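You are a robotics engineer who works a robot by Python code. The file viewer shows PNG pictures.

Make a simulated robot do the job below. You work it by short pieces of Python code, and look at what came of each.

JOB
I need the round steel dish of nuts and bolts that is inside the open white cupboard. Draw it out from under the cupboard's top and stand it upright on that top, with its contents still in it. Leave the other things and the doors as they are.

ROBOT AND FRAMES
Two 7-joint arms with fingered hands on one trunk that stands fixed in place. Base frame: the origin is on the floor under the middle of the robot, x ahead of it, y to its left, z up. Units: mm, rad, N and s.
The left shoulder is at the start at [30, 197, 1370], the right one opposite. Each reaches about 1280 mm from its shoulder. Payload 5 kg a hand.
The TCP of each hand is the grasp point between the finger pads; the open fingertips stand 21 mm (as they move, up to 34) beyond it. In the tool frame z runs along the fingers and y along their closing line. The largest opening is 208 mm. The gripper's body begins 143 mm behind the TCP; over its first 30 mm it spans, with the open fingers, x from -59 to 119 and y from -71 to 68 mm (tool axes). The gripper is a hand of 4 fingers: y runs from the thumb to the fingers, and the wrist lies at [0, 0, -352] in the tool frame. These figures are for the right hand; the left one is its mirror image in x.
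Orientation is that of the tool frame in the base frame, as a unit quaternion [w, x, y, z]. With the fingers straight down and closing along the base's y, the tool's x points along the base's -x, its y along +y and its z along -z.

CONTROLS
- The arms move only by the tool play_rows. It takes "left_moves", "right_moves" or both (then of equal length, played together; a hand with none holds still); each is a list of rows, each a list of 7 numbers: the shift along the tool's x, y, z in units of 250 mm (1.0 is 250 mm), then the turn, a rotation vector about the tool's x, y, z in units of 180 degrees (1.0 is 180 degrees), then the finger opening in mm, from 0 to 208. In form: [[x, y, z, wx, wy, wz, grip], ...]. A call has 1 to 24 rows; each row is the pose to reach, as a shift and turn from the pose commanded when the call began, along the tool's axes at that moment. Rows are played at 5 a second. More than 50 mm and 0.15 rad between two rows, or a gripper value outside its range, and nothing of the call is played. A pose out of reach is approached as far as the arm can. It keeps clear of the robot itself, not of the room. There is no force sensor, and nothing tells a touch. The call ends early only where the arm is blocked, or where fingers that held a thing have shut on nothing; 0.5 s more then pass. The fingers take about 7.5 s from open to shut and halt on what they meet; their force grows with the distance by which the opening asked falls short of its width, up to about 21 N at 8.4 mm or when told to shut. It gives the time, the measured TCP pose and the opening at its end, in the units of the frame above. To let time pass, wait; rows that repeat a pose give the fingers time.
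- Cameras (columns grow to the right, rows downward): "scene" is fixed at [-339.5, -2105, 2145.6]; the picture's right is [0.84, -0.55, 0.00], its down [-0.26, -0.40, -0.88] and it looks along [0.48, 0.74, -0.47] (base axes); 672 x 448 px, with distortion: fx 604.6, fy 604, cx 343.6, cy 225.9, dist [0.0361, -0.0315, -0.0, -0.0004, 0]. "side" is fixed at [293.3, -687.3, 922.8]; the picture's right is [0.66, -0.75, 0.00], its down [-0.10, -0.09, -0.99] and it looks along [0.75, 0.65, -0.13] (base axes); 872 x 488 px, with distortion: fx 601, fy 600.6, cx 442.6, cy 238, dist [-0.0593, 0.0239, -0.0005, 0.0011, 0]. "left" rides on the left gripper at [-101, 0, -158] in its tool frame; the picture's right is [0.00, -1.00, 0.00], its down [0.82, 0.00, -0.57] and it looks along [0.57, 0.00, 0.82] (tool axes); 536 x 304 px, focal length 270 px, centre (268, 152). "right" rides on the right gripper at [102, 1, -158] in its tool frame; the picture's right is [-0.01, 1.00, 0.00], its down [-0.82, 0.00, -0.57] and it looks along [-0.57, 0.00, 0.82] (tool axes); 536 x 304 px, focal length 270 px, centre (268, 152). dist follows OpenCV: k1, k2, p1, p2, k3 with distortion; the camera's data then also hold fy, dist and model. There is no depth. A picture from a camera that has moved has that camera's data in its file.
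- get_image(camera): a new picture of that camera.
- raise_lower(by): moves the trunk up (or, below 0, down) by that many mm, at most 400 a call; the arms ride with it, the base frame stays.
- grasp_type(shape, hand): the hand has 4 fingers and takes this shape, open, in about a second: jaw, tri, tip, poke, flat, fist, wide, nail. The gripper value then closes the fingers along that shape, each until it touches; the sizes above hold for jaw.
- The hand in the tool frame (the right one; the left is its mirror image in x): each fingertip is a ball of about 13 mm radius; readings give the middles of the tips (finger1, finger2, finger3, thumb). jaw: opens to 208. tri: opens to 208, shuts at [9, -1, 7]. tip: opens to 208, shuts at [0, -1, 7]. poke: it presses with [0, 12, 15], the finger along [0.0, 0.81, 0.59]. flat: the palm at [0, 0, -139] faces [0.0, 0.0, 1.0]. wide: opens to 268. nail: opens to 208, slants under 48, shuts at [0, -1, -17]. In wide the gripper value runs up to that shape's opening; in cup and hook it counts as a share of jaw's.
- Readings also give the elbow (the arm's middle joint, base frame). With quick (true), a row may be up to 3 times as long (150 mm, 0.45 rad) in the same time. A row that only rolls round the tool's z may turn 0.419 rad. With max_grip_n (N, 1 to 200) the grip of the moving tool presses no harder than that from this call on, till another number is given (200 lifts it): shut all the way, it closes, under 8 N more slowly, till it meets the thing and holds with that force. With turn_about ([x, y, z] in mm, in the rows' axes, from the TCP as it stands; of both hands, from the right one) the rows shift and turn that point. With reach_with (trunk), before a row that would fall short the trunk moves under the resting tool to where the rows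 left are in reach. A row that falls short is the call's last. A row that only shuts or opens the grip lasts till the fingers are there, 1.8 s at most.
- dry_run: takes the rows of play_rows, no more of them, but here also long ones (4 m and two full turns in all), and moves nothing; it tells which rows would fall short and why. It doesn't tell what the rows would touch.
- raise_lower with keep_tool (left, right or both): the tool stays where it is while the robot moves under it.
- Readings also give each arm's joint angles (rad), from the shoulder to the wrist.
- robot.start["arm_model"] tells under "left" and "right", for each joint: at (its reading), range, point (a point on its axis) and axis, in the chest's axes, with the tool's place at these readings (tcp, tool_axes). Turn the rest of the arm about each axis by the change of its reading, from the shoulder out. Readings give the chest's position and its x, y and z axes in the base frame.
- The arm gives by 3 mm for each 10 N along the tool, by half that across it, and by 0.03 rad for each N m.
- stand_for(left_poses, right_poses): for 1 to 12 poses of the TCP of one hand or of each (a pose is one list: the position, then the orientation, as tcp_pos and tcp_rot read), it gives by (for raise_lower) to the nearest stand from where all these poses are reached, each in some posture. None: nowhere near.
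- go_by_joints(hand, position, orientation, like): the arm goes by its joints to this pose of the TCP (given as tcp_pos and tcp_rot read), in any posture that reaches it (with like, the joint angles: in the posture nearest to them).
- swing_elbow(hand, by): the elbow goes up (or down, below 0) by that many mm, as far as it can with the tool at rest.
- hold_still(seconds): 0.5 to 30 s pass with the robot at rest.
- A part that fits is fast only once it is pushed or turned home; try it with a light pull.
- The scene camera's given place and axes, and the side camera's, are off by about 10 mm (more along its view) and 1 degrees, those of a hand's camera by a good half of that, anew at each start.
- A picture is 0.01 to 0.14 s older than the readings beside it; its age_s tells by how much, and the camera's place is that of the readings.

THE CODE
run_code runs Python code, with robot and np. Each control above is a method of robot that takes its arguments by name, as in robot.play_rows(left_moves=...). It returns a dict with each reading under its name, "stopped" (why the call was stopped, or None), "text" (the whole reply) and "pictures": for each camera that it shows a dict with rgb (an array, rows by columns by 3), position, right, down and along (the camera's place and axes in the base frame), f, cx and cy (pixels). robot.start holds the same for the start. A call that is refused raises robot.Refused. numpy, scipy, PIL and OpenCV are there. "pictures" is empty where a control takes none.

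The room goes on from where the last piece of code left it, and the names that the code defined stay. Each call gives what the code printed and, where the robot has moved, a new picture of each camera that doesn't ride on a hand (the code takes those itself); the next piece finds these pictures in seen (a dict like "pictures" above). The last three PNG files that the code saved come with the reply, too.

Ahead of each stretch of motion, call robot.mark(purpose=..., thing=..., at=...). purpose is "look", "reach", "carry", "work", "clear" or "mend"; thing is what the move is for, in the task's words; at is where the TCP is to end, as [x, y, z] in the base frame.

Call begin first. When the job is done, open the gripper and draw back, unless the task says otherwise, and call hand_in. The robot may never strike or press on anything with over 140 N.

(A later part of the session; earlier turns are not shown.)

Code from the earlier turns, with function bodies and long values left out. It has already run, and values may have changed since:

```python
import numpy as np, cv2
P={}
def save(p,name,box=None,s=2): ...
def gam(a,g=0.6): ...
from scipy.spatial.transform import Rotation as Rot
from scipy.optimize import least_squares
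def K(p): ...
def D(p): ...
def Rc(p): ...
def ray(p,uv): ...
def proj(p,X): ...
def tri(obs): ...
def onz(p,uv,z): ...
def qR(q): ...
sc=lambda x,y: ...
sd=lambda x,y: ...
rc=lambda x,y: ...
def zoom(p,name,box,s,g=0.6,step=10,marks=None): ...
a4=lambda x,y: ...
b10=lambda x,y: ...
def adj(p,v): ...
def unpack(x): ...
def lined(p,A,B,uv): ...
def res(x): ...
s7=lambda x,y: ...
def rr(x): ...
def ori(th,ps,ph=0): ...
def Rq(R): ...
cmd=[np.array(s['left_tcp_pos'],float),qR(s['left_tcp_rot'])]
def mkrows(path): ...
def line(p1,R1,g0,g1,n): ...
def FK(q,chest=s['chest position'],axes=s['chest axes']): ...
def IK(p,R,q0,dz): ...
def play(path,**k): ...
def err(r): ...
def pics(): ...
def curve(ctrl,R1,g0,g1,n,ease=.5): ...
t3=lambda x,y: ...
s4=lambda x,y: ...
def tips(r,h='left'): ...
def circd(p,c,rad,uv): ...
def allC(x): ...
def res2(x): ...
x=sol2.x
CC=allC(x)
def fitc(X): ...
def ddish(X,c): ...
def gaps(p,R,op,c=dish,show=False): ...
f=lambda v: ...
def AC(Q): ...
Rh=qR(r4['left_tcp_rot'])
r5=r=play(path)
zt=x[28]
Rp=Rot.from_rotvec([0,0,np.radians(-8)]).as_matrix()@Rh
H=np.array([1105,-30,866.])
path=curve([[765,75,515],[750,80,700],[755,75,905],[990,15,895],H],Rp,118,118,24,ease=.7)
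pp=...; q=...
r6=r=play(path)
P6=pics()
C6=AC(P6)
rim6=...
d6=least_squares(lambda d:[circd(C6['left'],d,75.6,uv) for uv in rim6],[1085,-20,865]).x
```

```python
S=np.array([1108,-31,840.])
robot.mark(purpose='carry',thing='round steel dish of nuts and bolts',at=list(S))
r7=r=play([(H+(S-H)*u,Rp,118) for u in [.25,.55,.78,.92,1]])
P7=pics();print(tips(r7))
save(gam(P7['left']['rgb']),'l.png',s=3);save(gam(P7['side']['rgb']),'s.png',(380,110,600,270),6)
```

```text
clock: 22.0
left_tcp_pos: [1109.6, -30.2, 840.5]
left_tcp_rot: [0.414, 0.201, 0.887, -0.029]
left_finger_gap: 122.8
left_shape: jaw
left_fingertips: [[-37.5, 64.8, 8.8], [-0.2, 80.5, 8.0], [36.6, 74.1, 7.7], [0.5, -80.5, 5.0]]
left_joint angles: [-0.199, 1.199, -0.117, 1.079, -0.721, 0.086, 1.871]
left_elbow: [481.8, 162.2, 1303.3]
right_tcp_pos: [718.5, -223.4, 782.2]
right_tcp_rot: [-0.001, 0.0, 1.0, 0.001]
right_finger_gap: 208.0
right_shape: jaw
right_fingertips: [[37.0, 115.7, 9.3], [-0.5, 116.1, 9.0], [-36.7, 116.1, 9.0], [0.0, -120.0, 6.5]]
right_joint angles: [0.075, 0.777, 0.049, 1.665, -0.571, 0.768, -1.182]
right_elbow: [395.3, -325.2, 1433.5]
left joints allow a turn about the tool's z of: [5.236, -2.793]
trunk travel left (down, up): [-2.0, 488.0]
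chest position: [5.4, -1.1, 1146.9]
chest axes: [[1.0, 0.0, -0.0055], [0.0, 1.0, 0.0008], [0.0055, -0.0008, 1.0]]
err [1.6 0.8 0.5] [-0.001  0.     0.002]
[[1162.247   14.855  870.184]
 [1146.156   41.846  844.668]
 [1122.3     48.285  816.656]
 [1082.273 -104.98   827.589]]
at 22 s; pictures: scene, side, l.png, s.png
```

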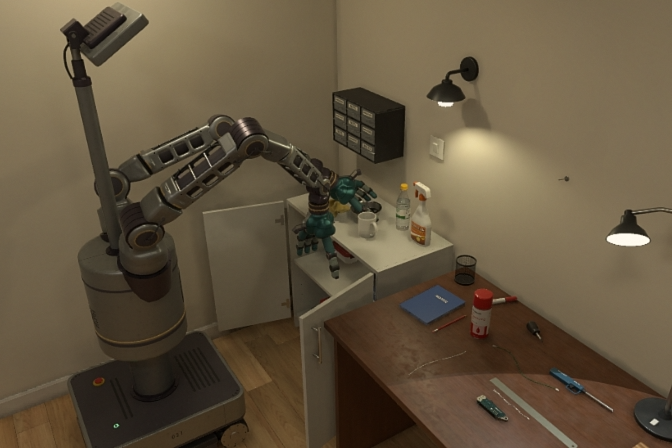

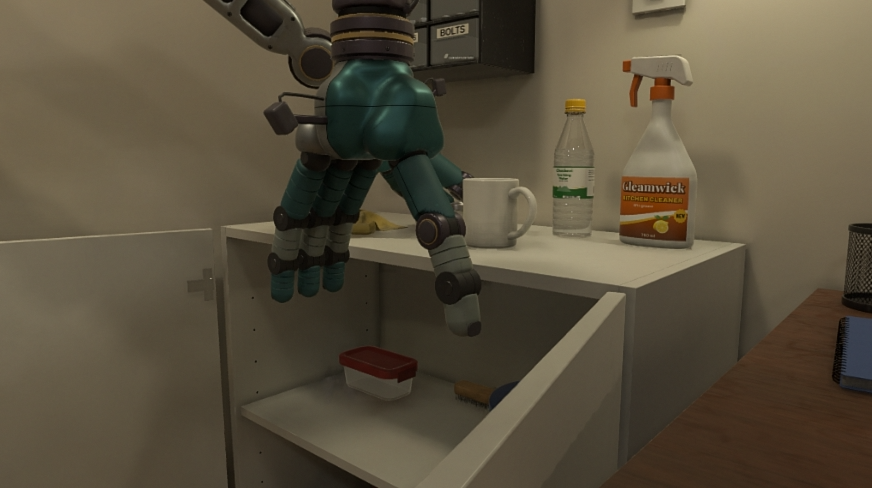

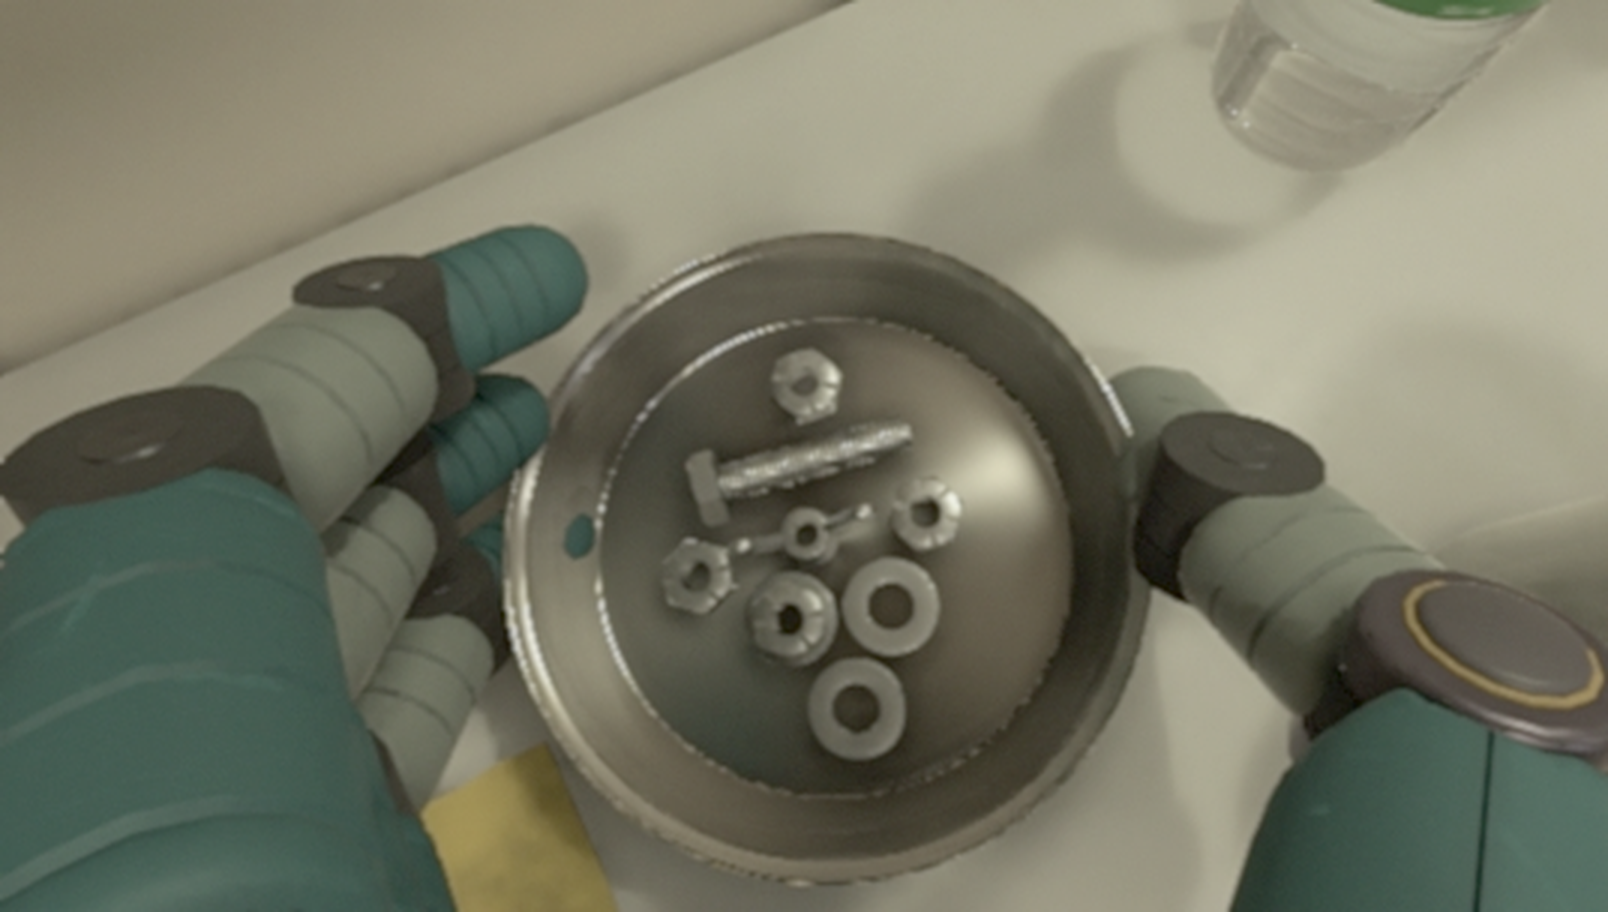

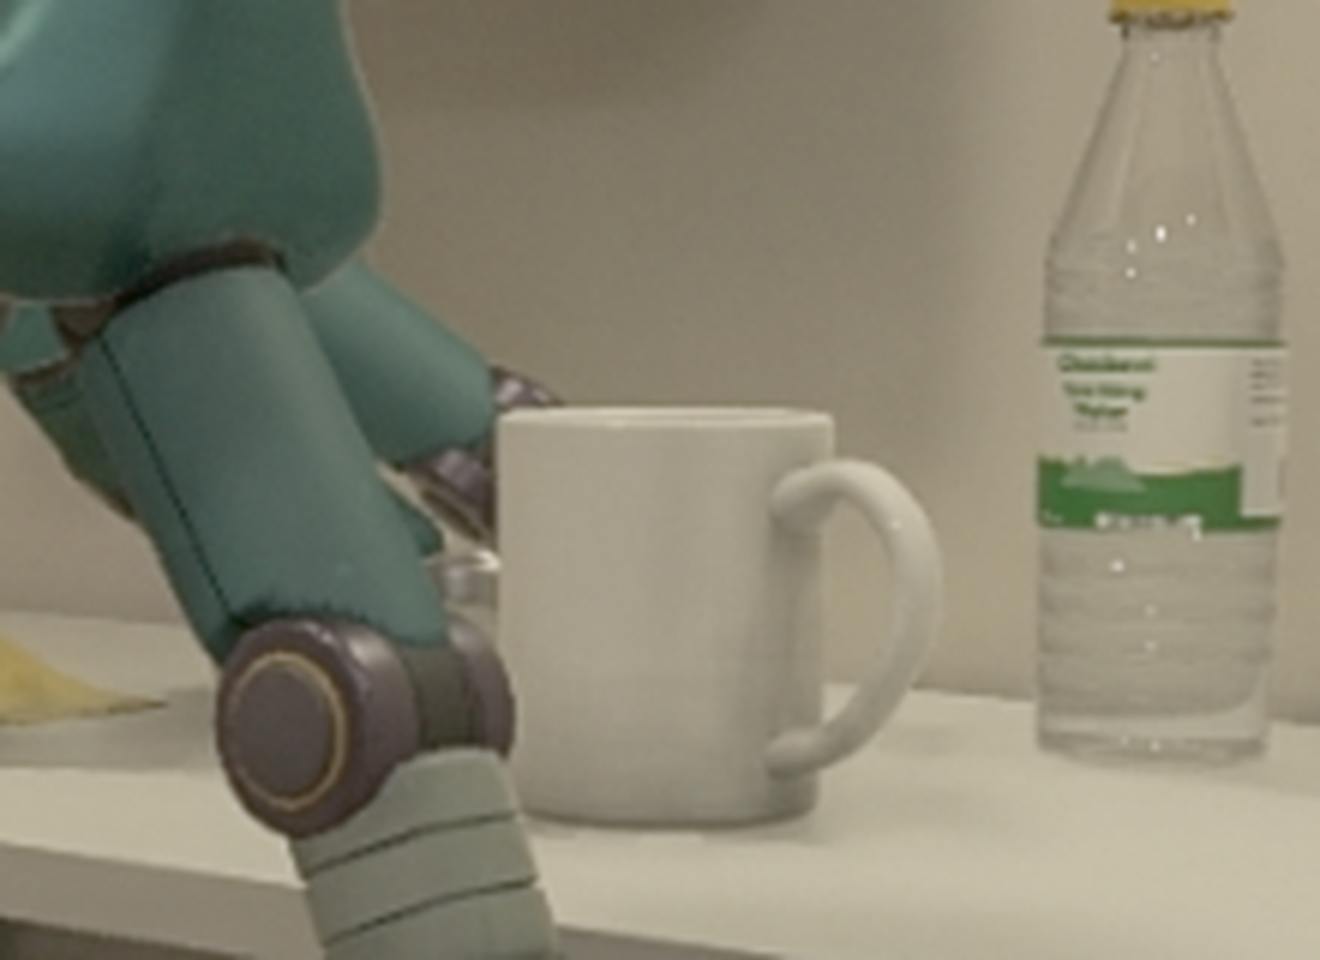

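```python
S2=S-[0,0,3]
robot.mark(purpose='carry',thing='round steel dish of nuts and bolts',at=list(S2))
r=play([(S2,Rp,118)])
robot.mark(purpose='clear',thing='round steel dish of nuts and bolts',at=list(S2))
r8=r=play([(S2,Rp,178)])
P8=pics();print(tips(r8))
save(gam(P8['left']['rgb']),'l.png',s=3)
```

```text
clock: 22.6
left_tcp_pos: [1108.1, -31.2, 839.0]
left_tcp_rot: [0.414, 0.202, 0.887, -0.028]
left_finger_gap: 123.3
left_shape: jaw
left_fingertips: [[-37.5, 64.8, 8.8], [0.5, 80.3, 8.8], [36.6, 74.1, 7.7], [0.5, -80.5, 5.0]]
left_joint angles: [-0.201, 1.203, -0.117, 1.075, -0.719, 0.089, 1.869]
left_elbow: [485.0, 158.5, 1304.6]
right_tcp_pos: [718.5, -223.5, 782.1]
right_tcp_rot: [-0.001, 0.0, 1.0, 0.001]
right_finger_gap: 208.0
right_shape: jaw
right_fingertips: [[37.0, 115.7, 9.3], [-0.5, 116.1, 9.0], [-36.7, 116.1, 9.0], [0.0, -120.0, 6.5]]
right_joint angles: [0.075, 0.778, 0.049, 1.665, -0.571, 0.768, -1.182]
right_elbow: [395.3, -325.2, 1433.5]
left joints allow a turn about the tool's z of: [5.236, -2.793]
trunk travel left (down, up): [-2.0, 488.0]
chest position: [5.2, -1.2, 1147.0]
chest axes: [[1.0, 0.0, -0.0053], [0.0, 1.0, 0.0009], [0.0053, -0.0009, 1.0]]
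err [ 0.1 -0.2  2. ] [ 0.001 -0.     0.001]
clock: 24.4
left_tcp_pos: [1108.0, -30.2, 836.6]
left_tcp_rot: [0.414, 0.199, 0.888, -0.027]
left_finger_gap: 179.4
left_shape: jaw
left_fingertips: [[-36.9, 101.2, 8.1], [-0.9, 102.0, 9.1], [37.6, 102.1, 9.6], [0.1, -105.2, 6.7]]
left_joint angles: [-0.199, 1.206, -0.119, 1.075, -0.717, 0.087, 1.869]
left_elbow: [481.2, 159.2, 1300.6]
right_tcp_pos: [718.5, -223.4, 782.2]
right_tcp_rot: [-0.001, 0.0, 1.0, 0.001]
right_finger_gap: 208.0
right_shape: jaw
right_fingertips: [[37.0, 115.7, 9.3], [-0.5, 116.1, 9.0], [-36.7, 116.1, 9.0], [0.0, -120.0, 6.5]]
right_joint angles: [0.075, 0.778, 0.049, 1.663, -0.571, 0.768, -1.183]
right_elbow: [396.7, -328.9, 1431.0]
left joints allow a turn about the tool's z of: [5.236, -2.793]
trunk travel left (down, up): [-2.0, 488.0]
chest position: [5.1, -1.1, 1146.9]
chest axes: [[1.0, 0.0, -0.0052], [0.0, 1.0, 0.0008], [0.0052, -0.0008, 1.0]]
err [ 0.   0.8 -0.4] [0.001 0.    0.008]
[[1173.218   48.904  870.627]
 [1153.431   61.342  843.215]
 [1131.573   74.07   814.186]
 [1073.274 -128.309  819.845]]
at 24 s; pictures: scene, side, l.png
```

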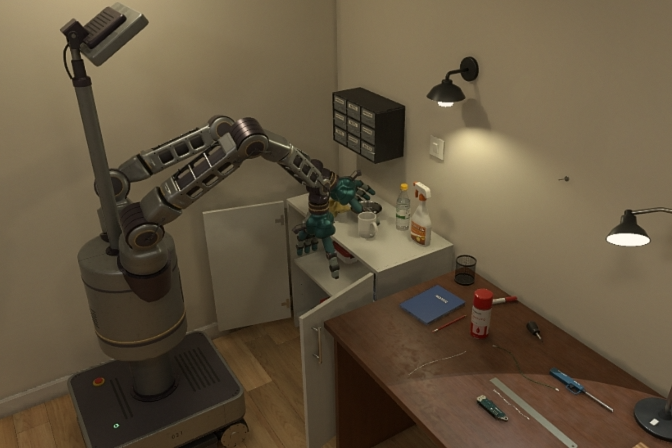

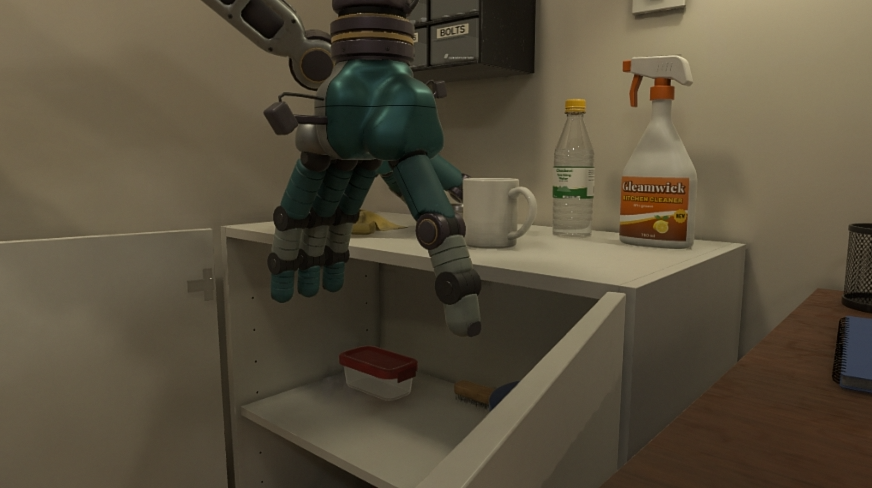

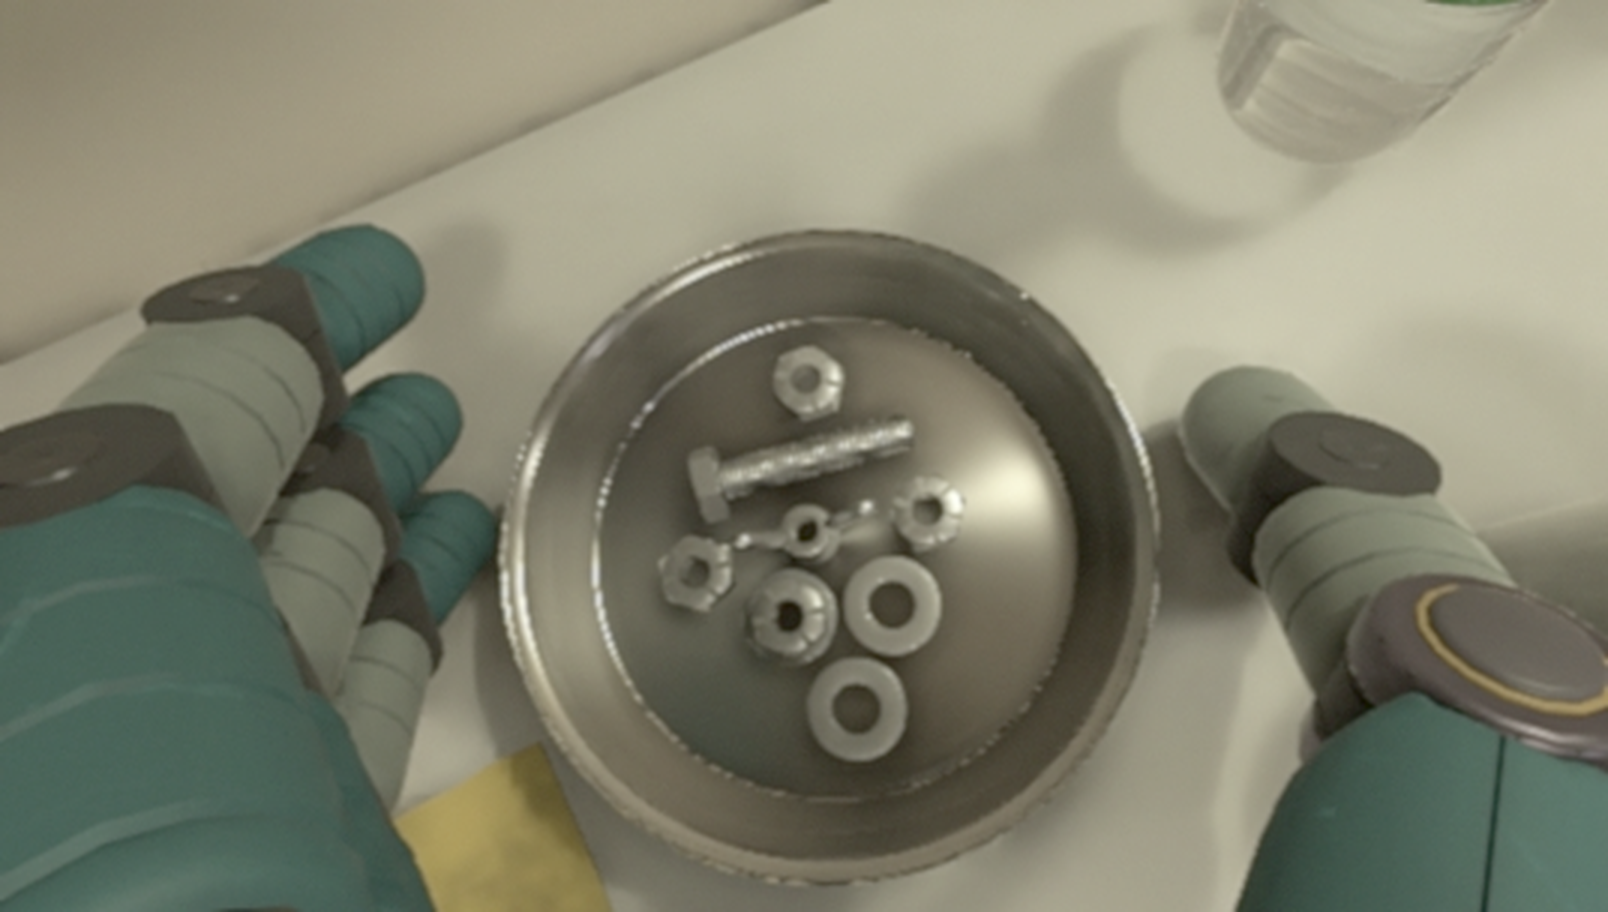

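```python
E=[950,55,985]
robot.mark(purpose='clear',thing='round steel dish of nuts and bolts',at=E)
r9=r=play(curve([[1085,-22,925],E],Rp,178,178,9,ease=.7))
P9=pics()
save(gam(P9['left']['rgb']),'l.png',s=2);save(gam(P9['scene']['rgb']),'c.png',(190,160,490,400),5)
df=lambda c:np.clip(np.abs(P9[c]['rgb'].astype(int)-P[c]['rgb'])*4,0,255).astype(np.uint8)
save(np.hstack([df('side')[:448],df('scene')]),'d.png',s=1)
```

```text
clock: 26.7
left_tcp_pos: [949.8, 55.5, 985.8]
left_tcp_rot: [0.415, 0.201, 0.887, -0.029]
left_finger_gap: 179.0
left_shape: jaw
left_fingertips: [[-36.9, 101.2, 8.1], [-0.9, 102.0, 9.1], [37.6, 102.1, 9.6], [0.1, -105.2, 6.7]]
left_joint angles: [-0.375, 0.71, -0.342, 1.721, -0.628, -0.087, 1.829]
left_elbow: [352.2, 206.8, 1504.3]
right_tcp_pos: [718.4, -223.3, 782.2]
right_tcp_rot: [-0.001, 0.0, 1.0, 0.001]
right_finger_gap: 208.0
right_shape: jaw
right_fingertips: [[37.0, 115.7, 9.3], [-0.5, 116.1, 9.0], [-36.7, 116.1, 9.0], [0.0, -120.0, 6.5]]
right_joint angles: [0.075, 0.78, 0.049, 1.662, -0.569, 0.77, -1.183]
right_elbow: [396.1, -325.6, 1430.3]
left joints allow a turn about the tool's z of: [6.283, -4.363]
trunk travel left (down, up): [-2.0, 488.0]
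chest position: [5.9, -0.9, 1147.5]
chest axes: [[1.0, -0.0001, -0.0045], [0.0001, 1.0, 0.0005], [0.0045, -0.0005, 1.0]]
err [-0.2  0.5  0.8] [-0.002 -0.002  0.002]
at 27 s; pictures: scene, side, l.png, c.png, d.png
```

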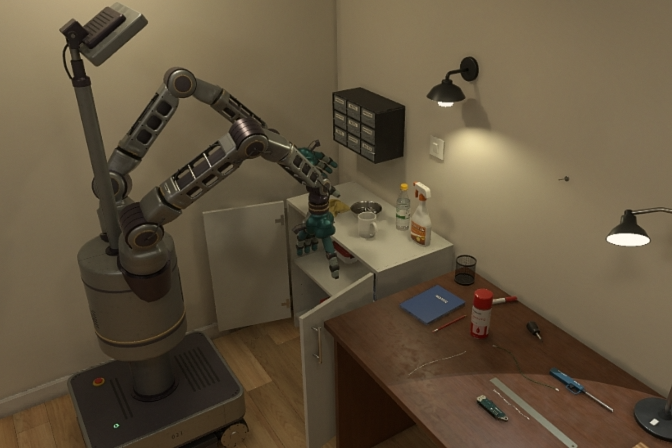

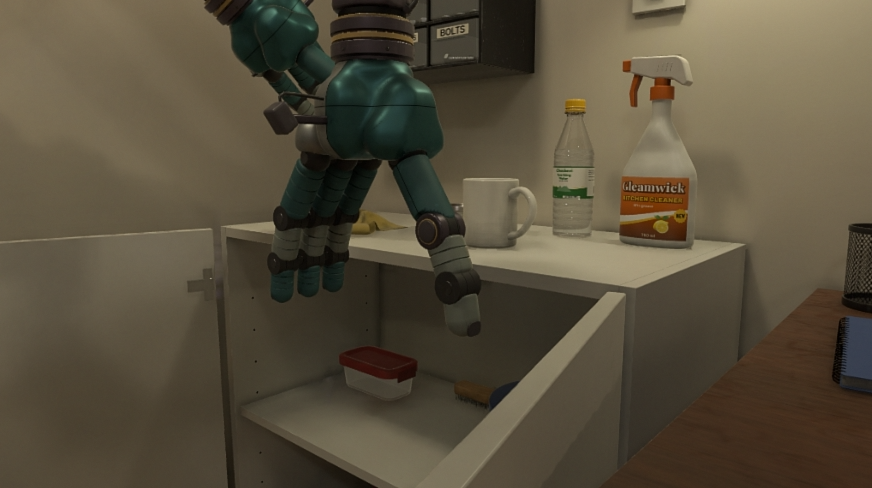

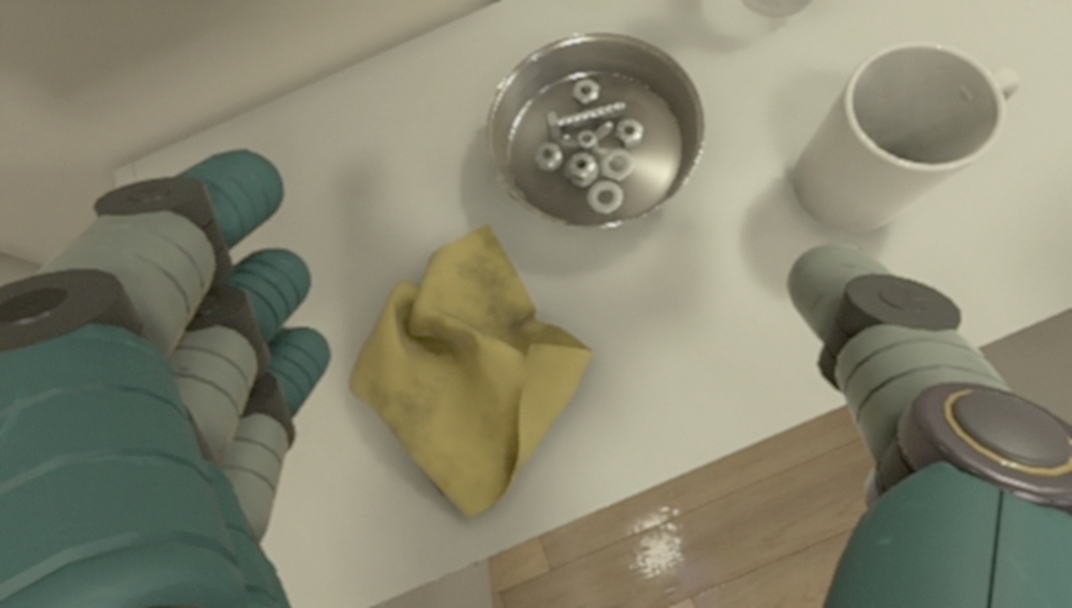

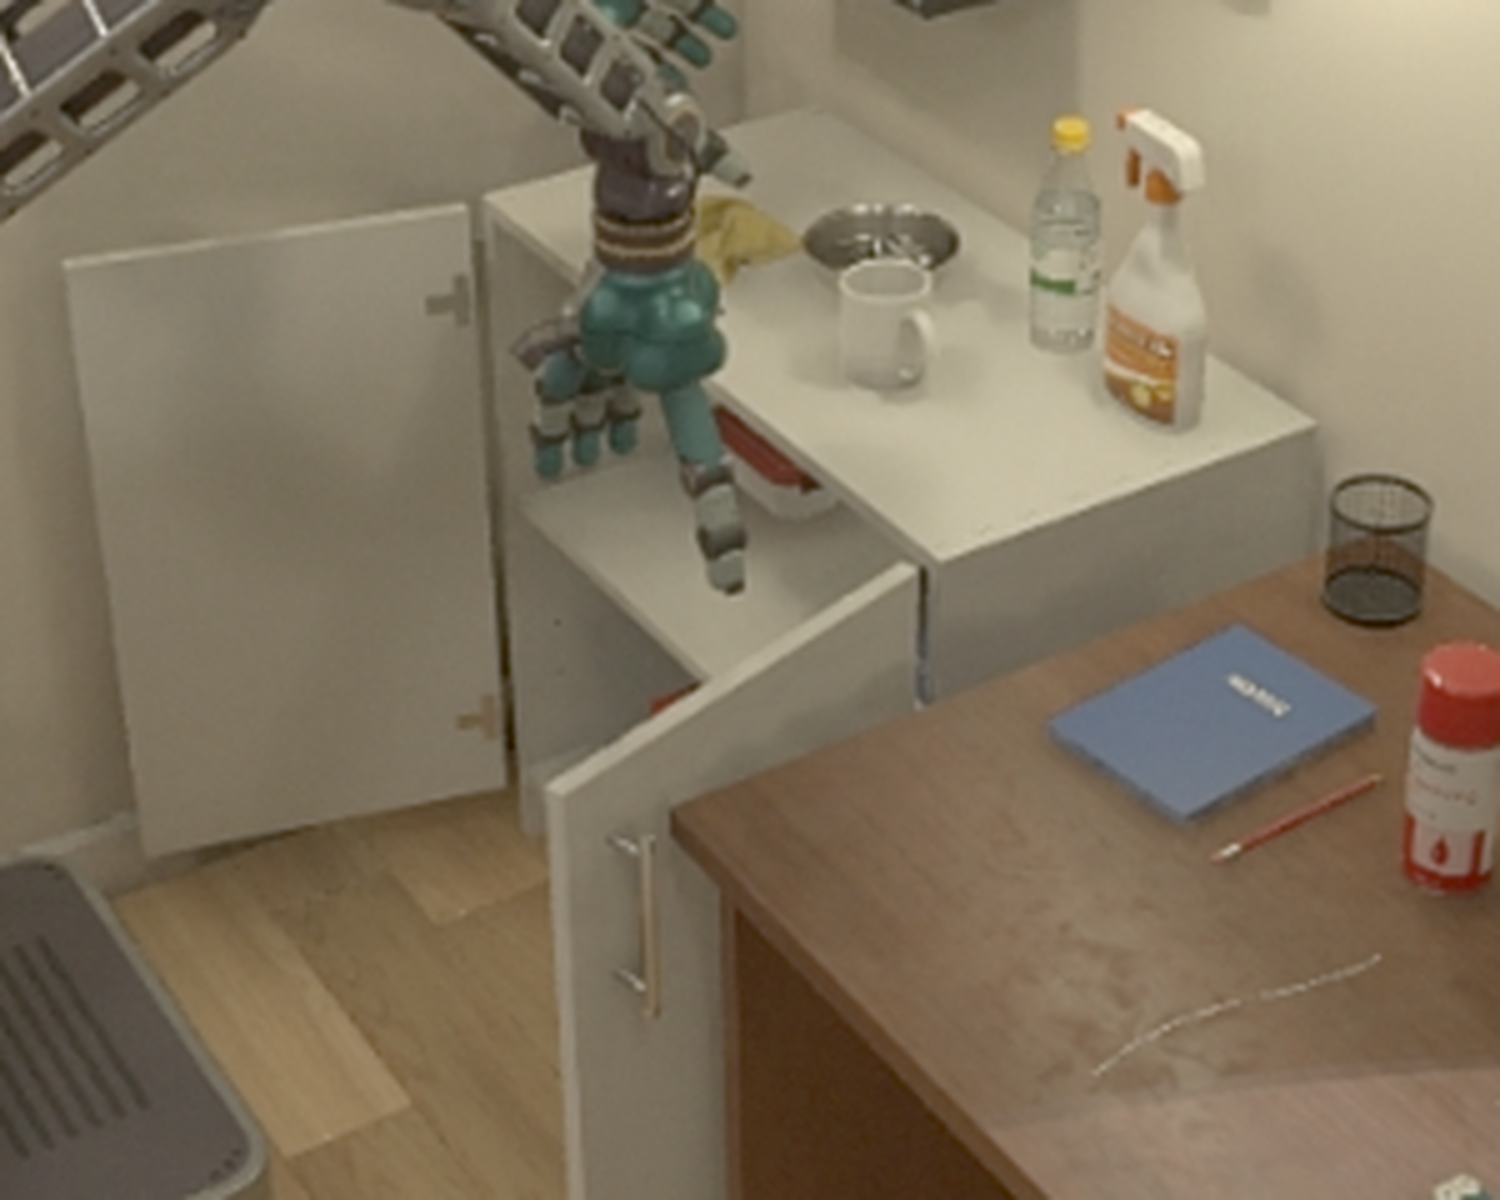

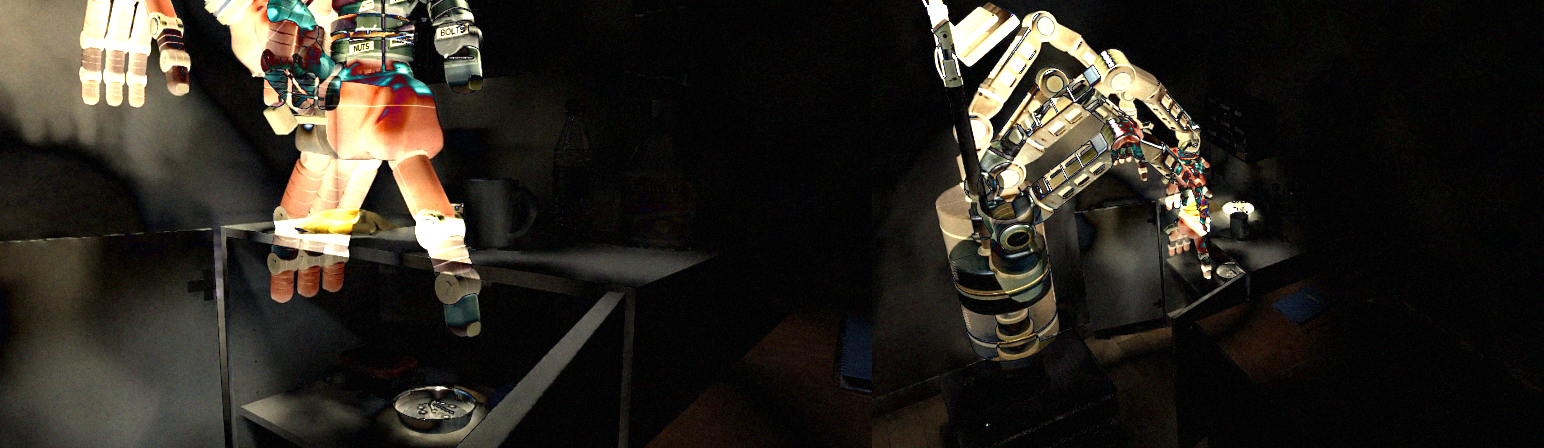

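Request:
hand_in()

```text
Handed in.
```

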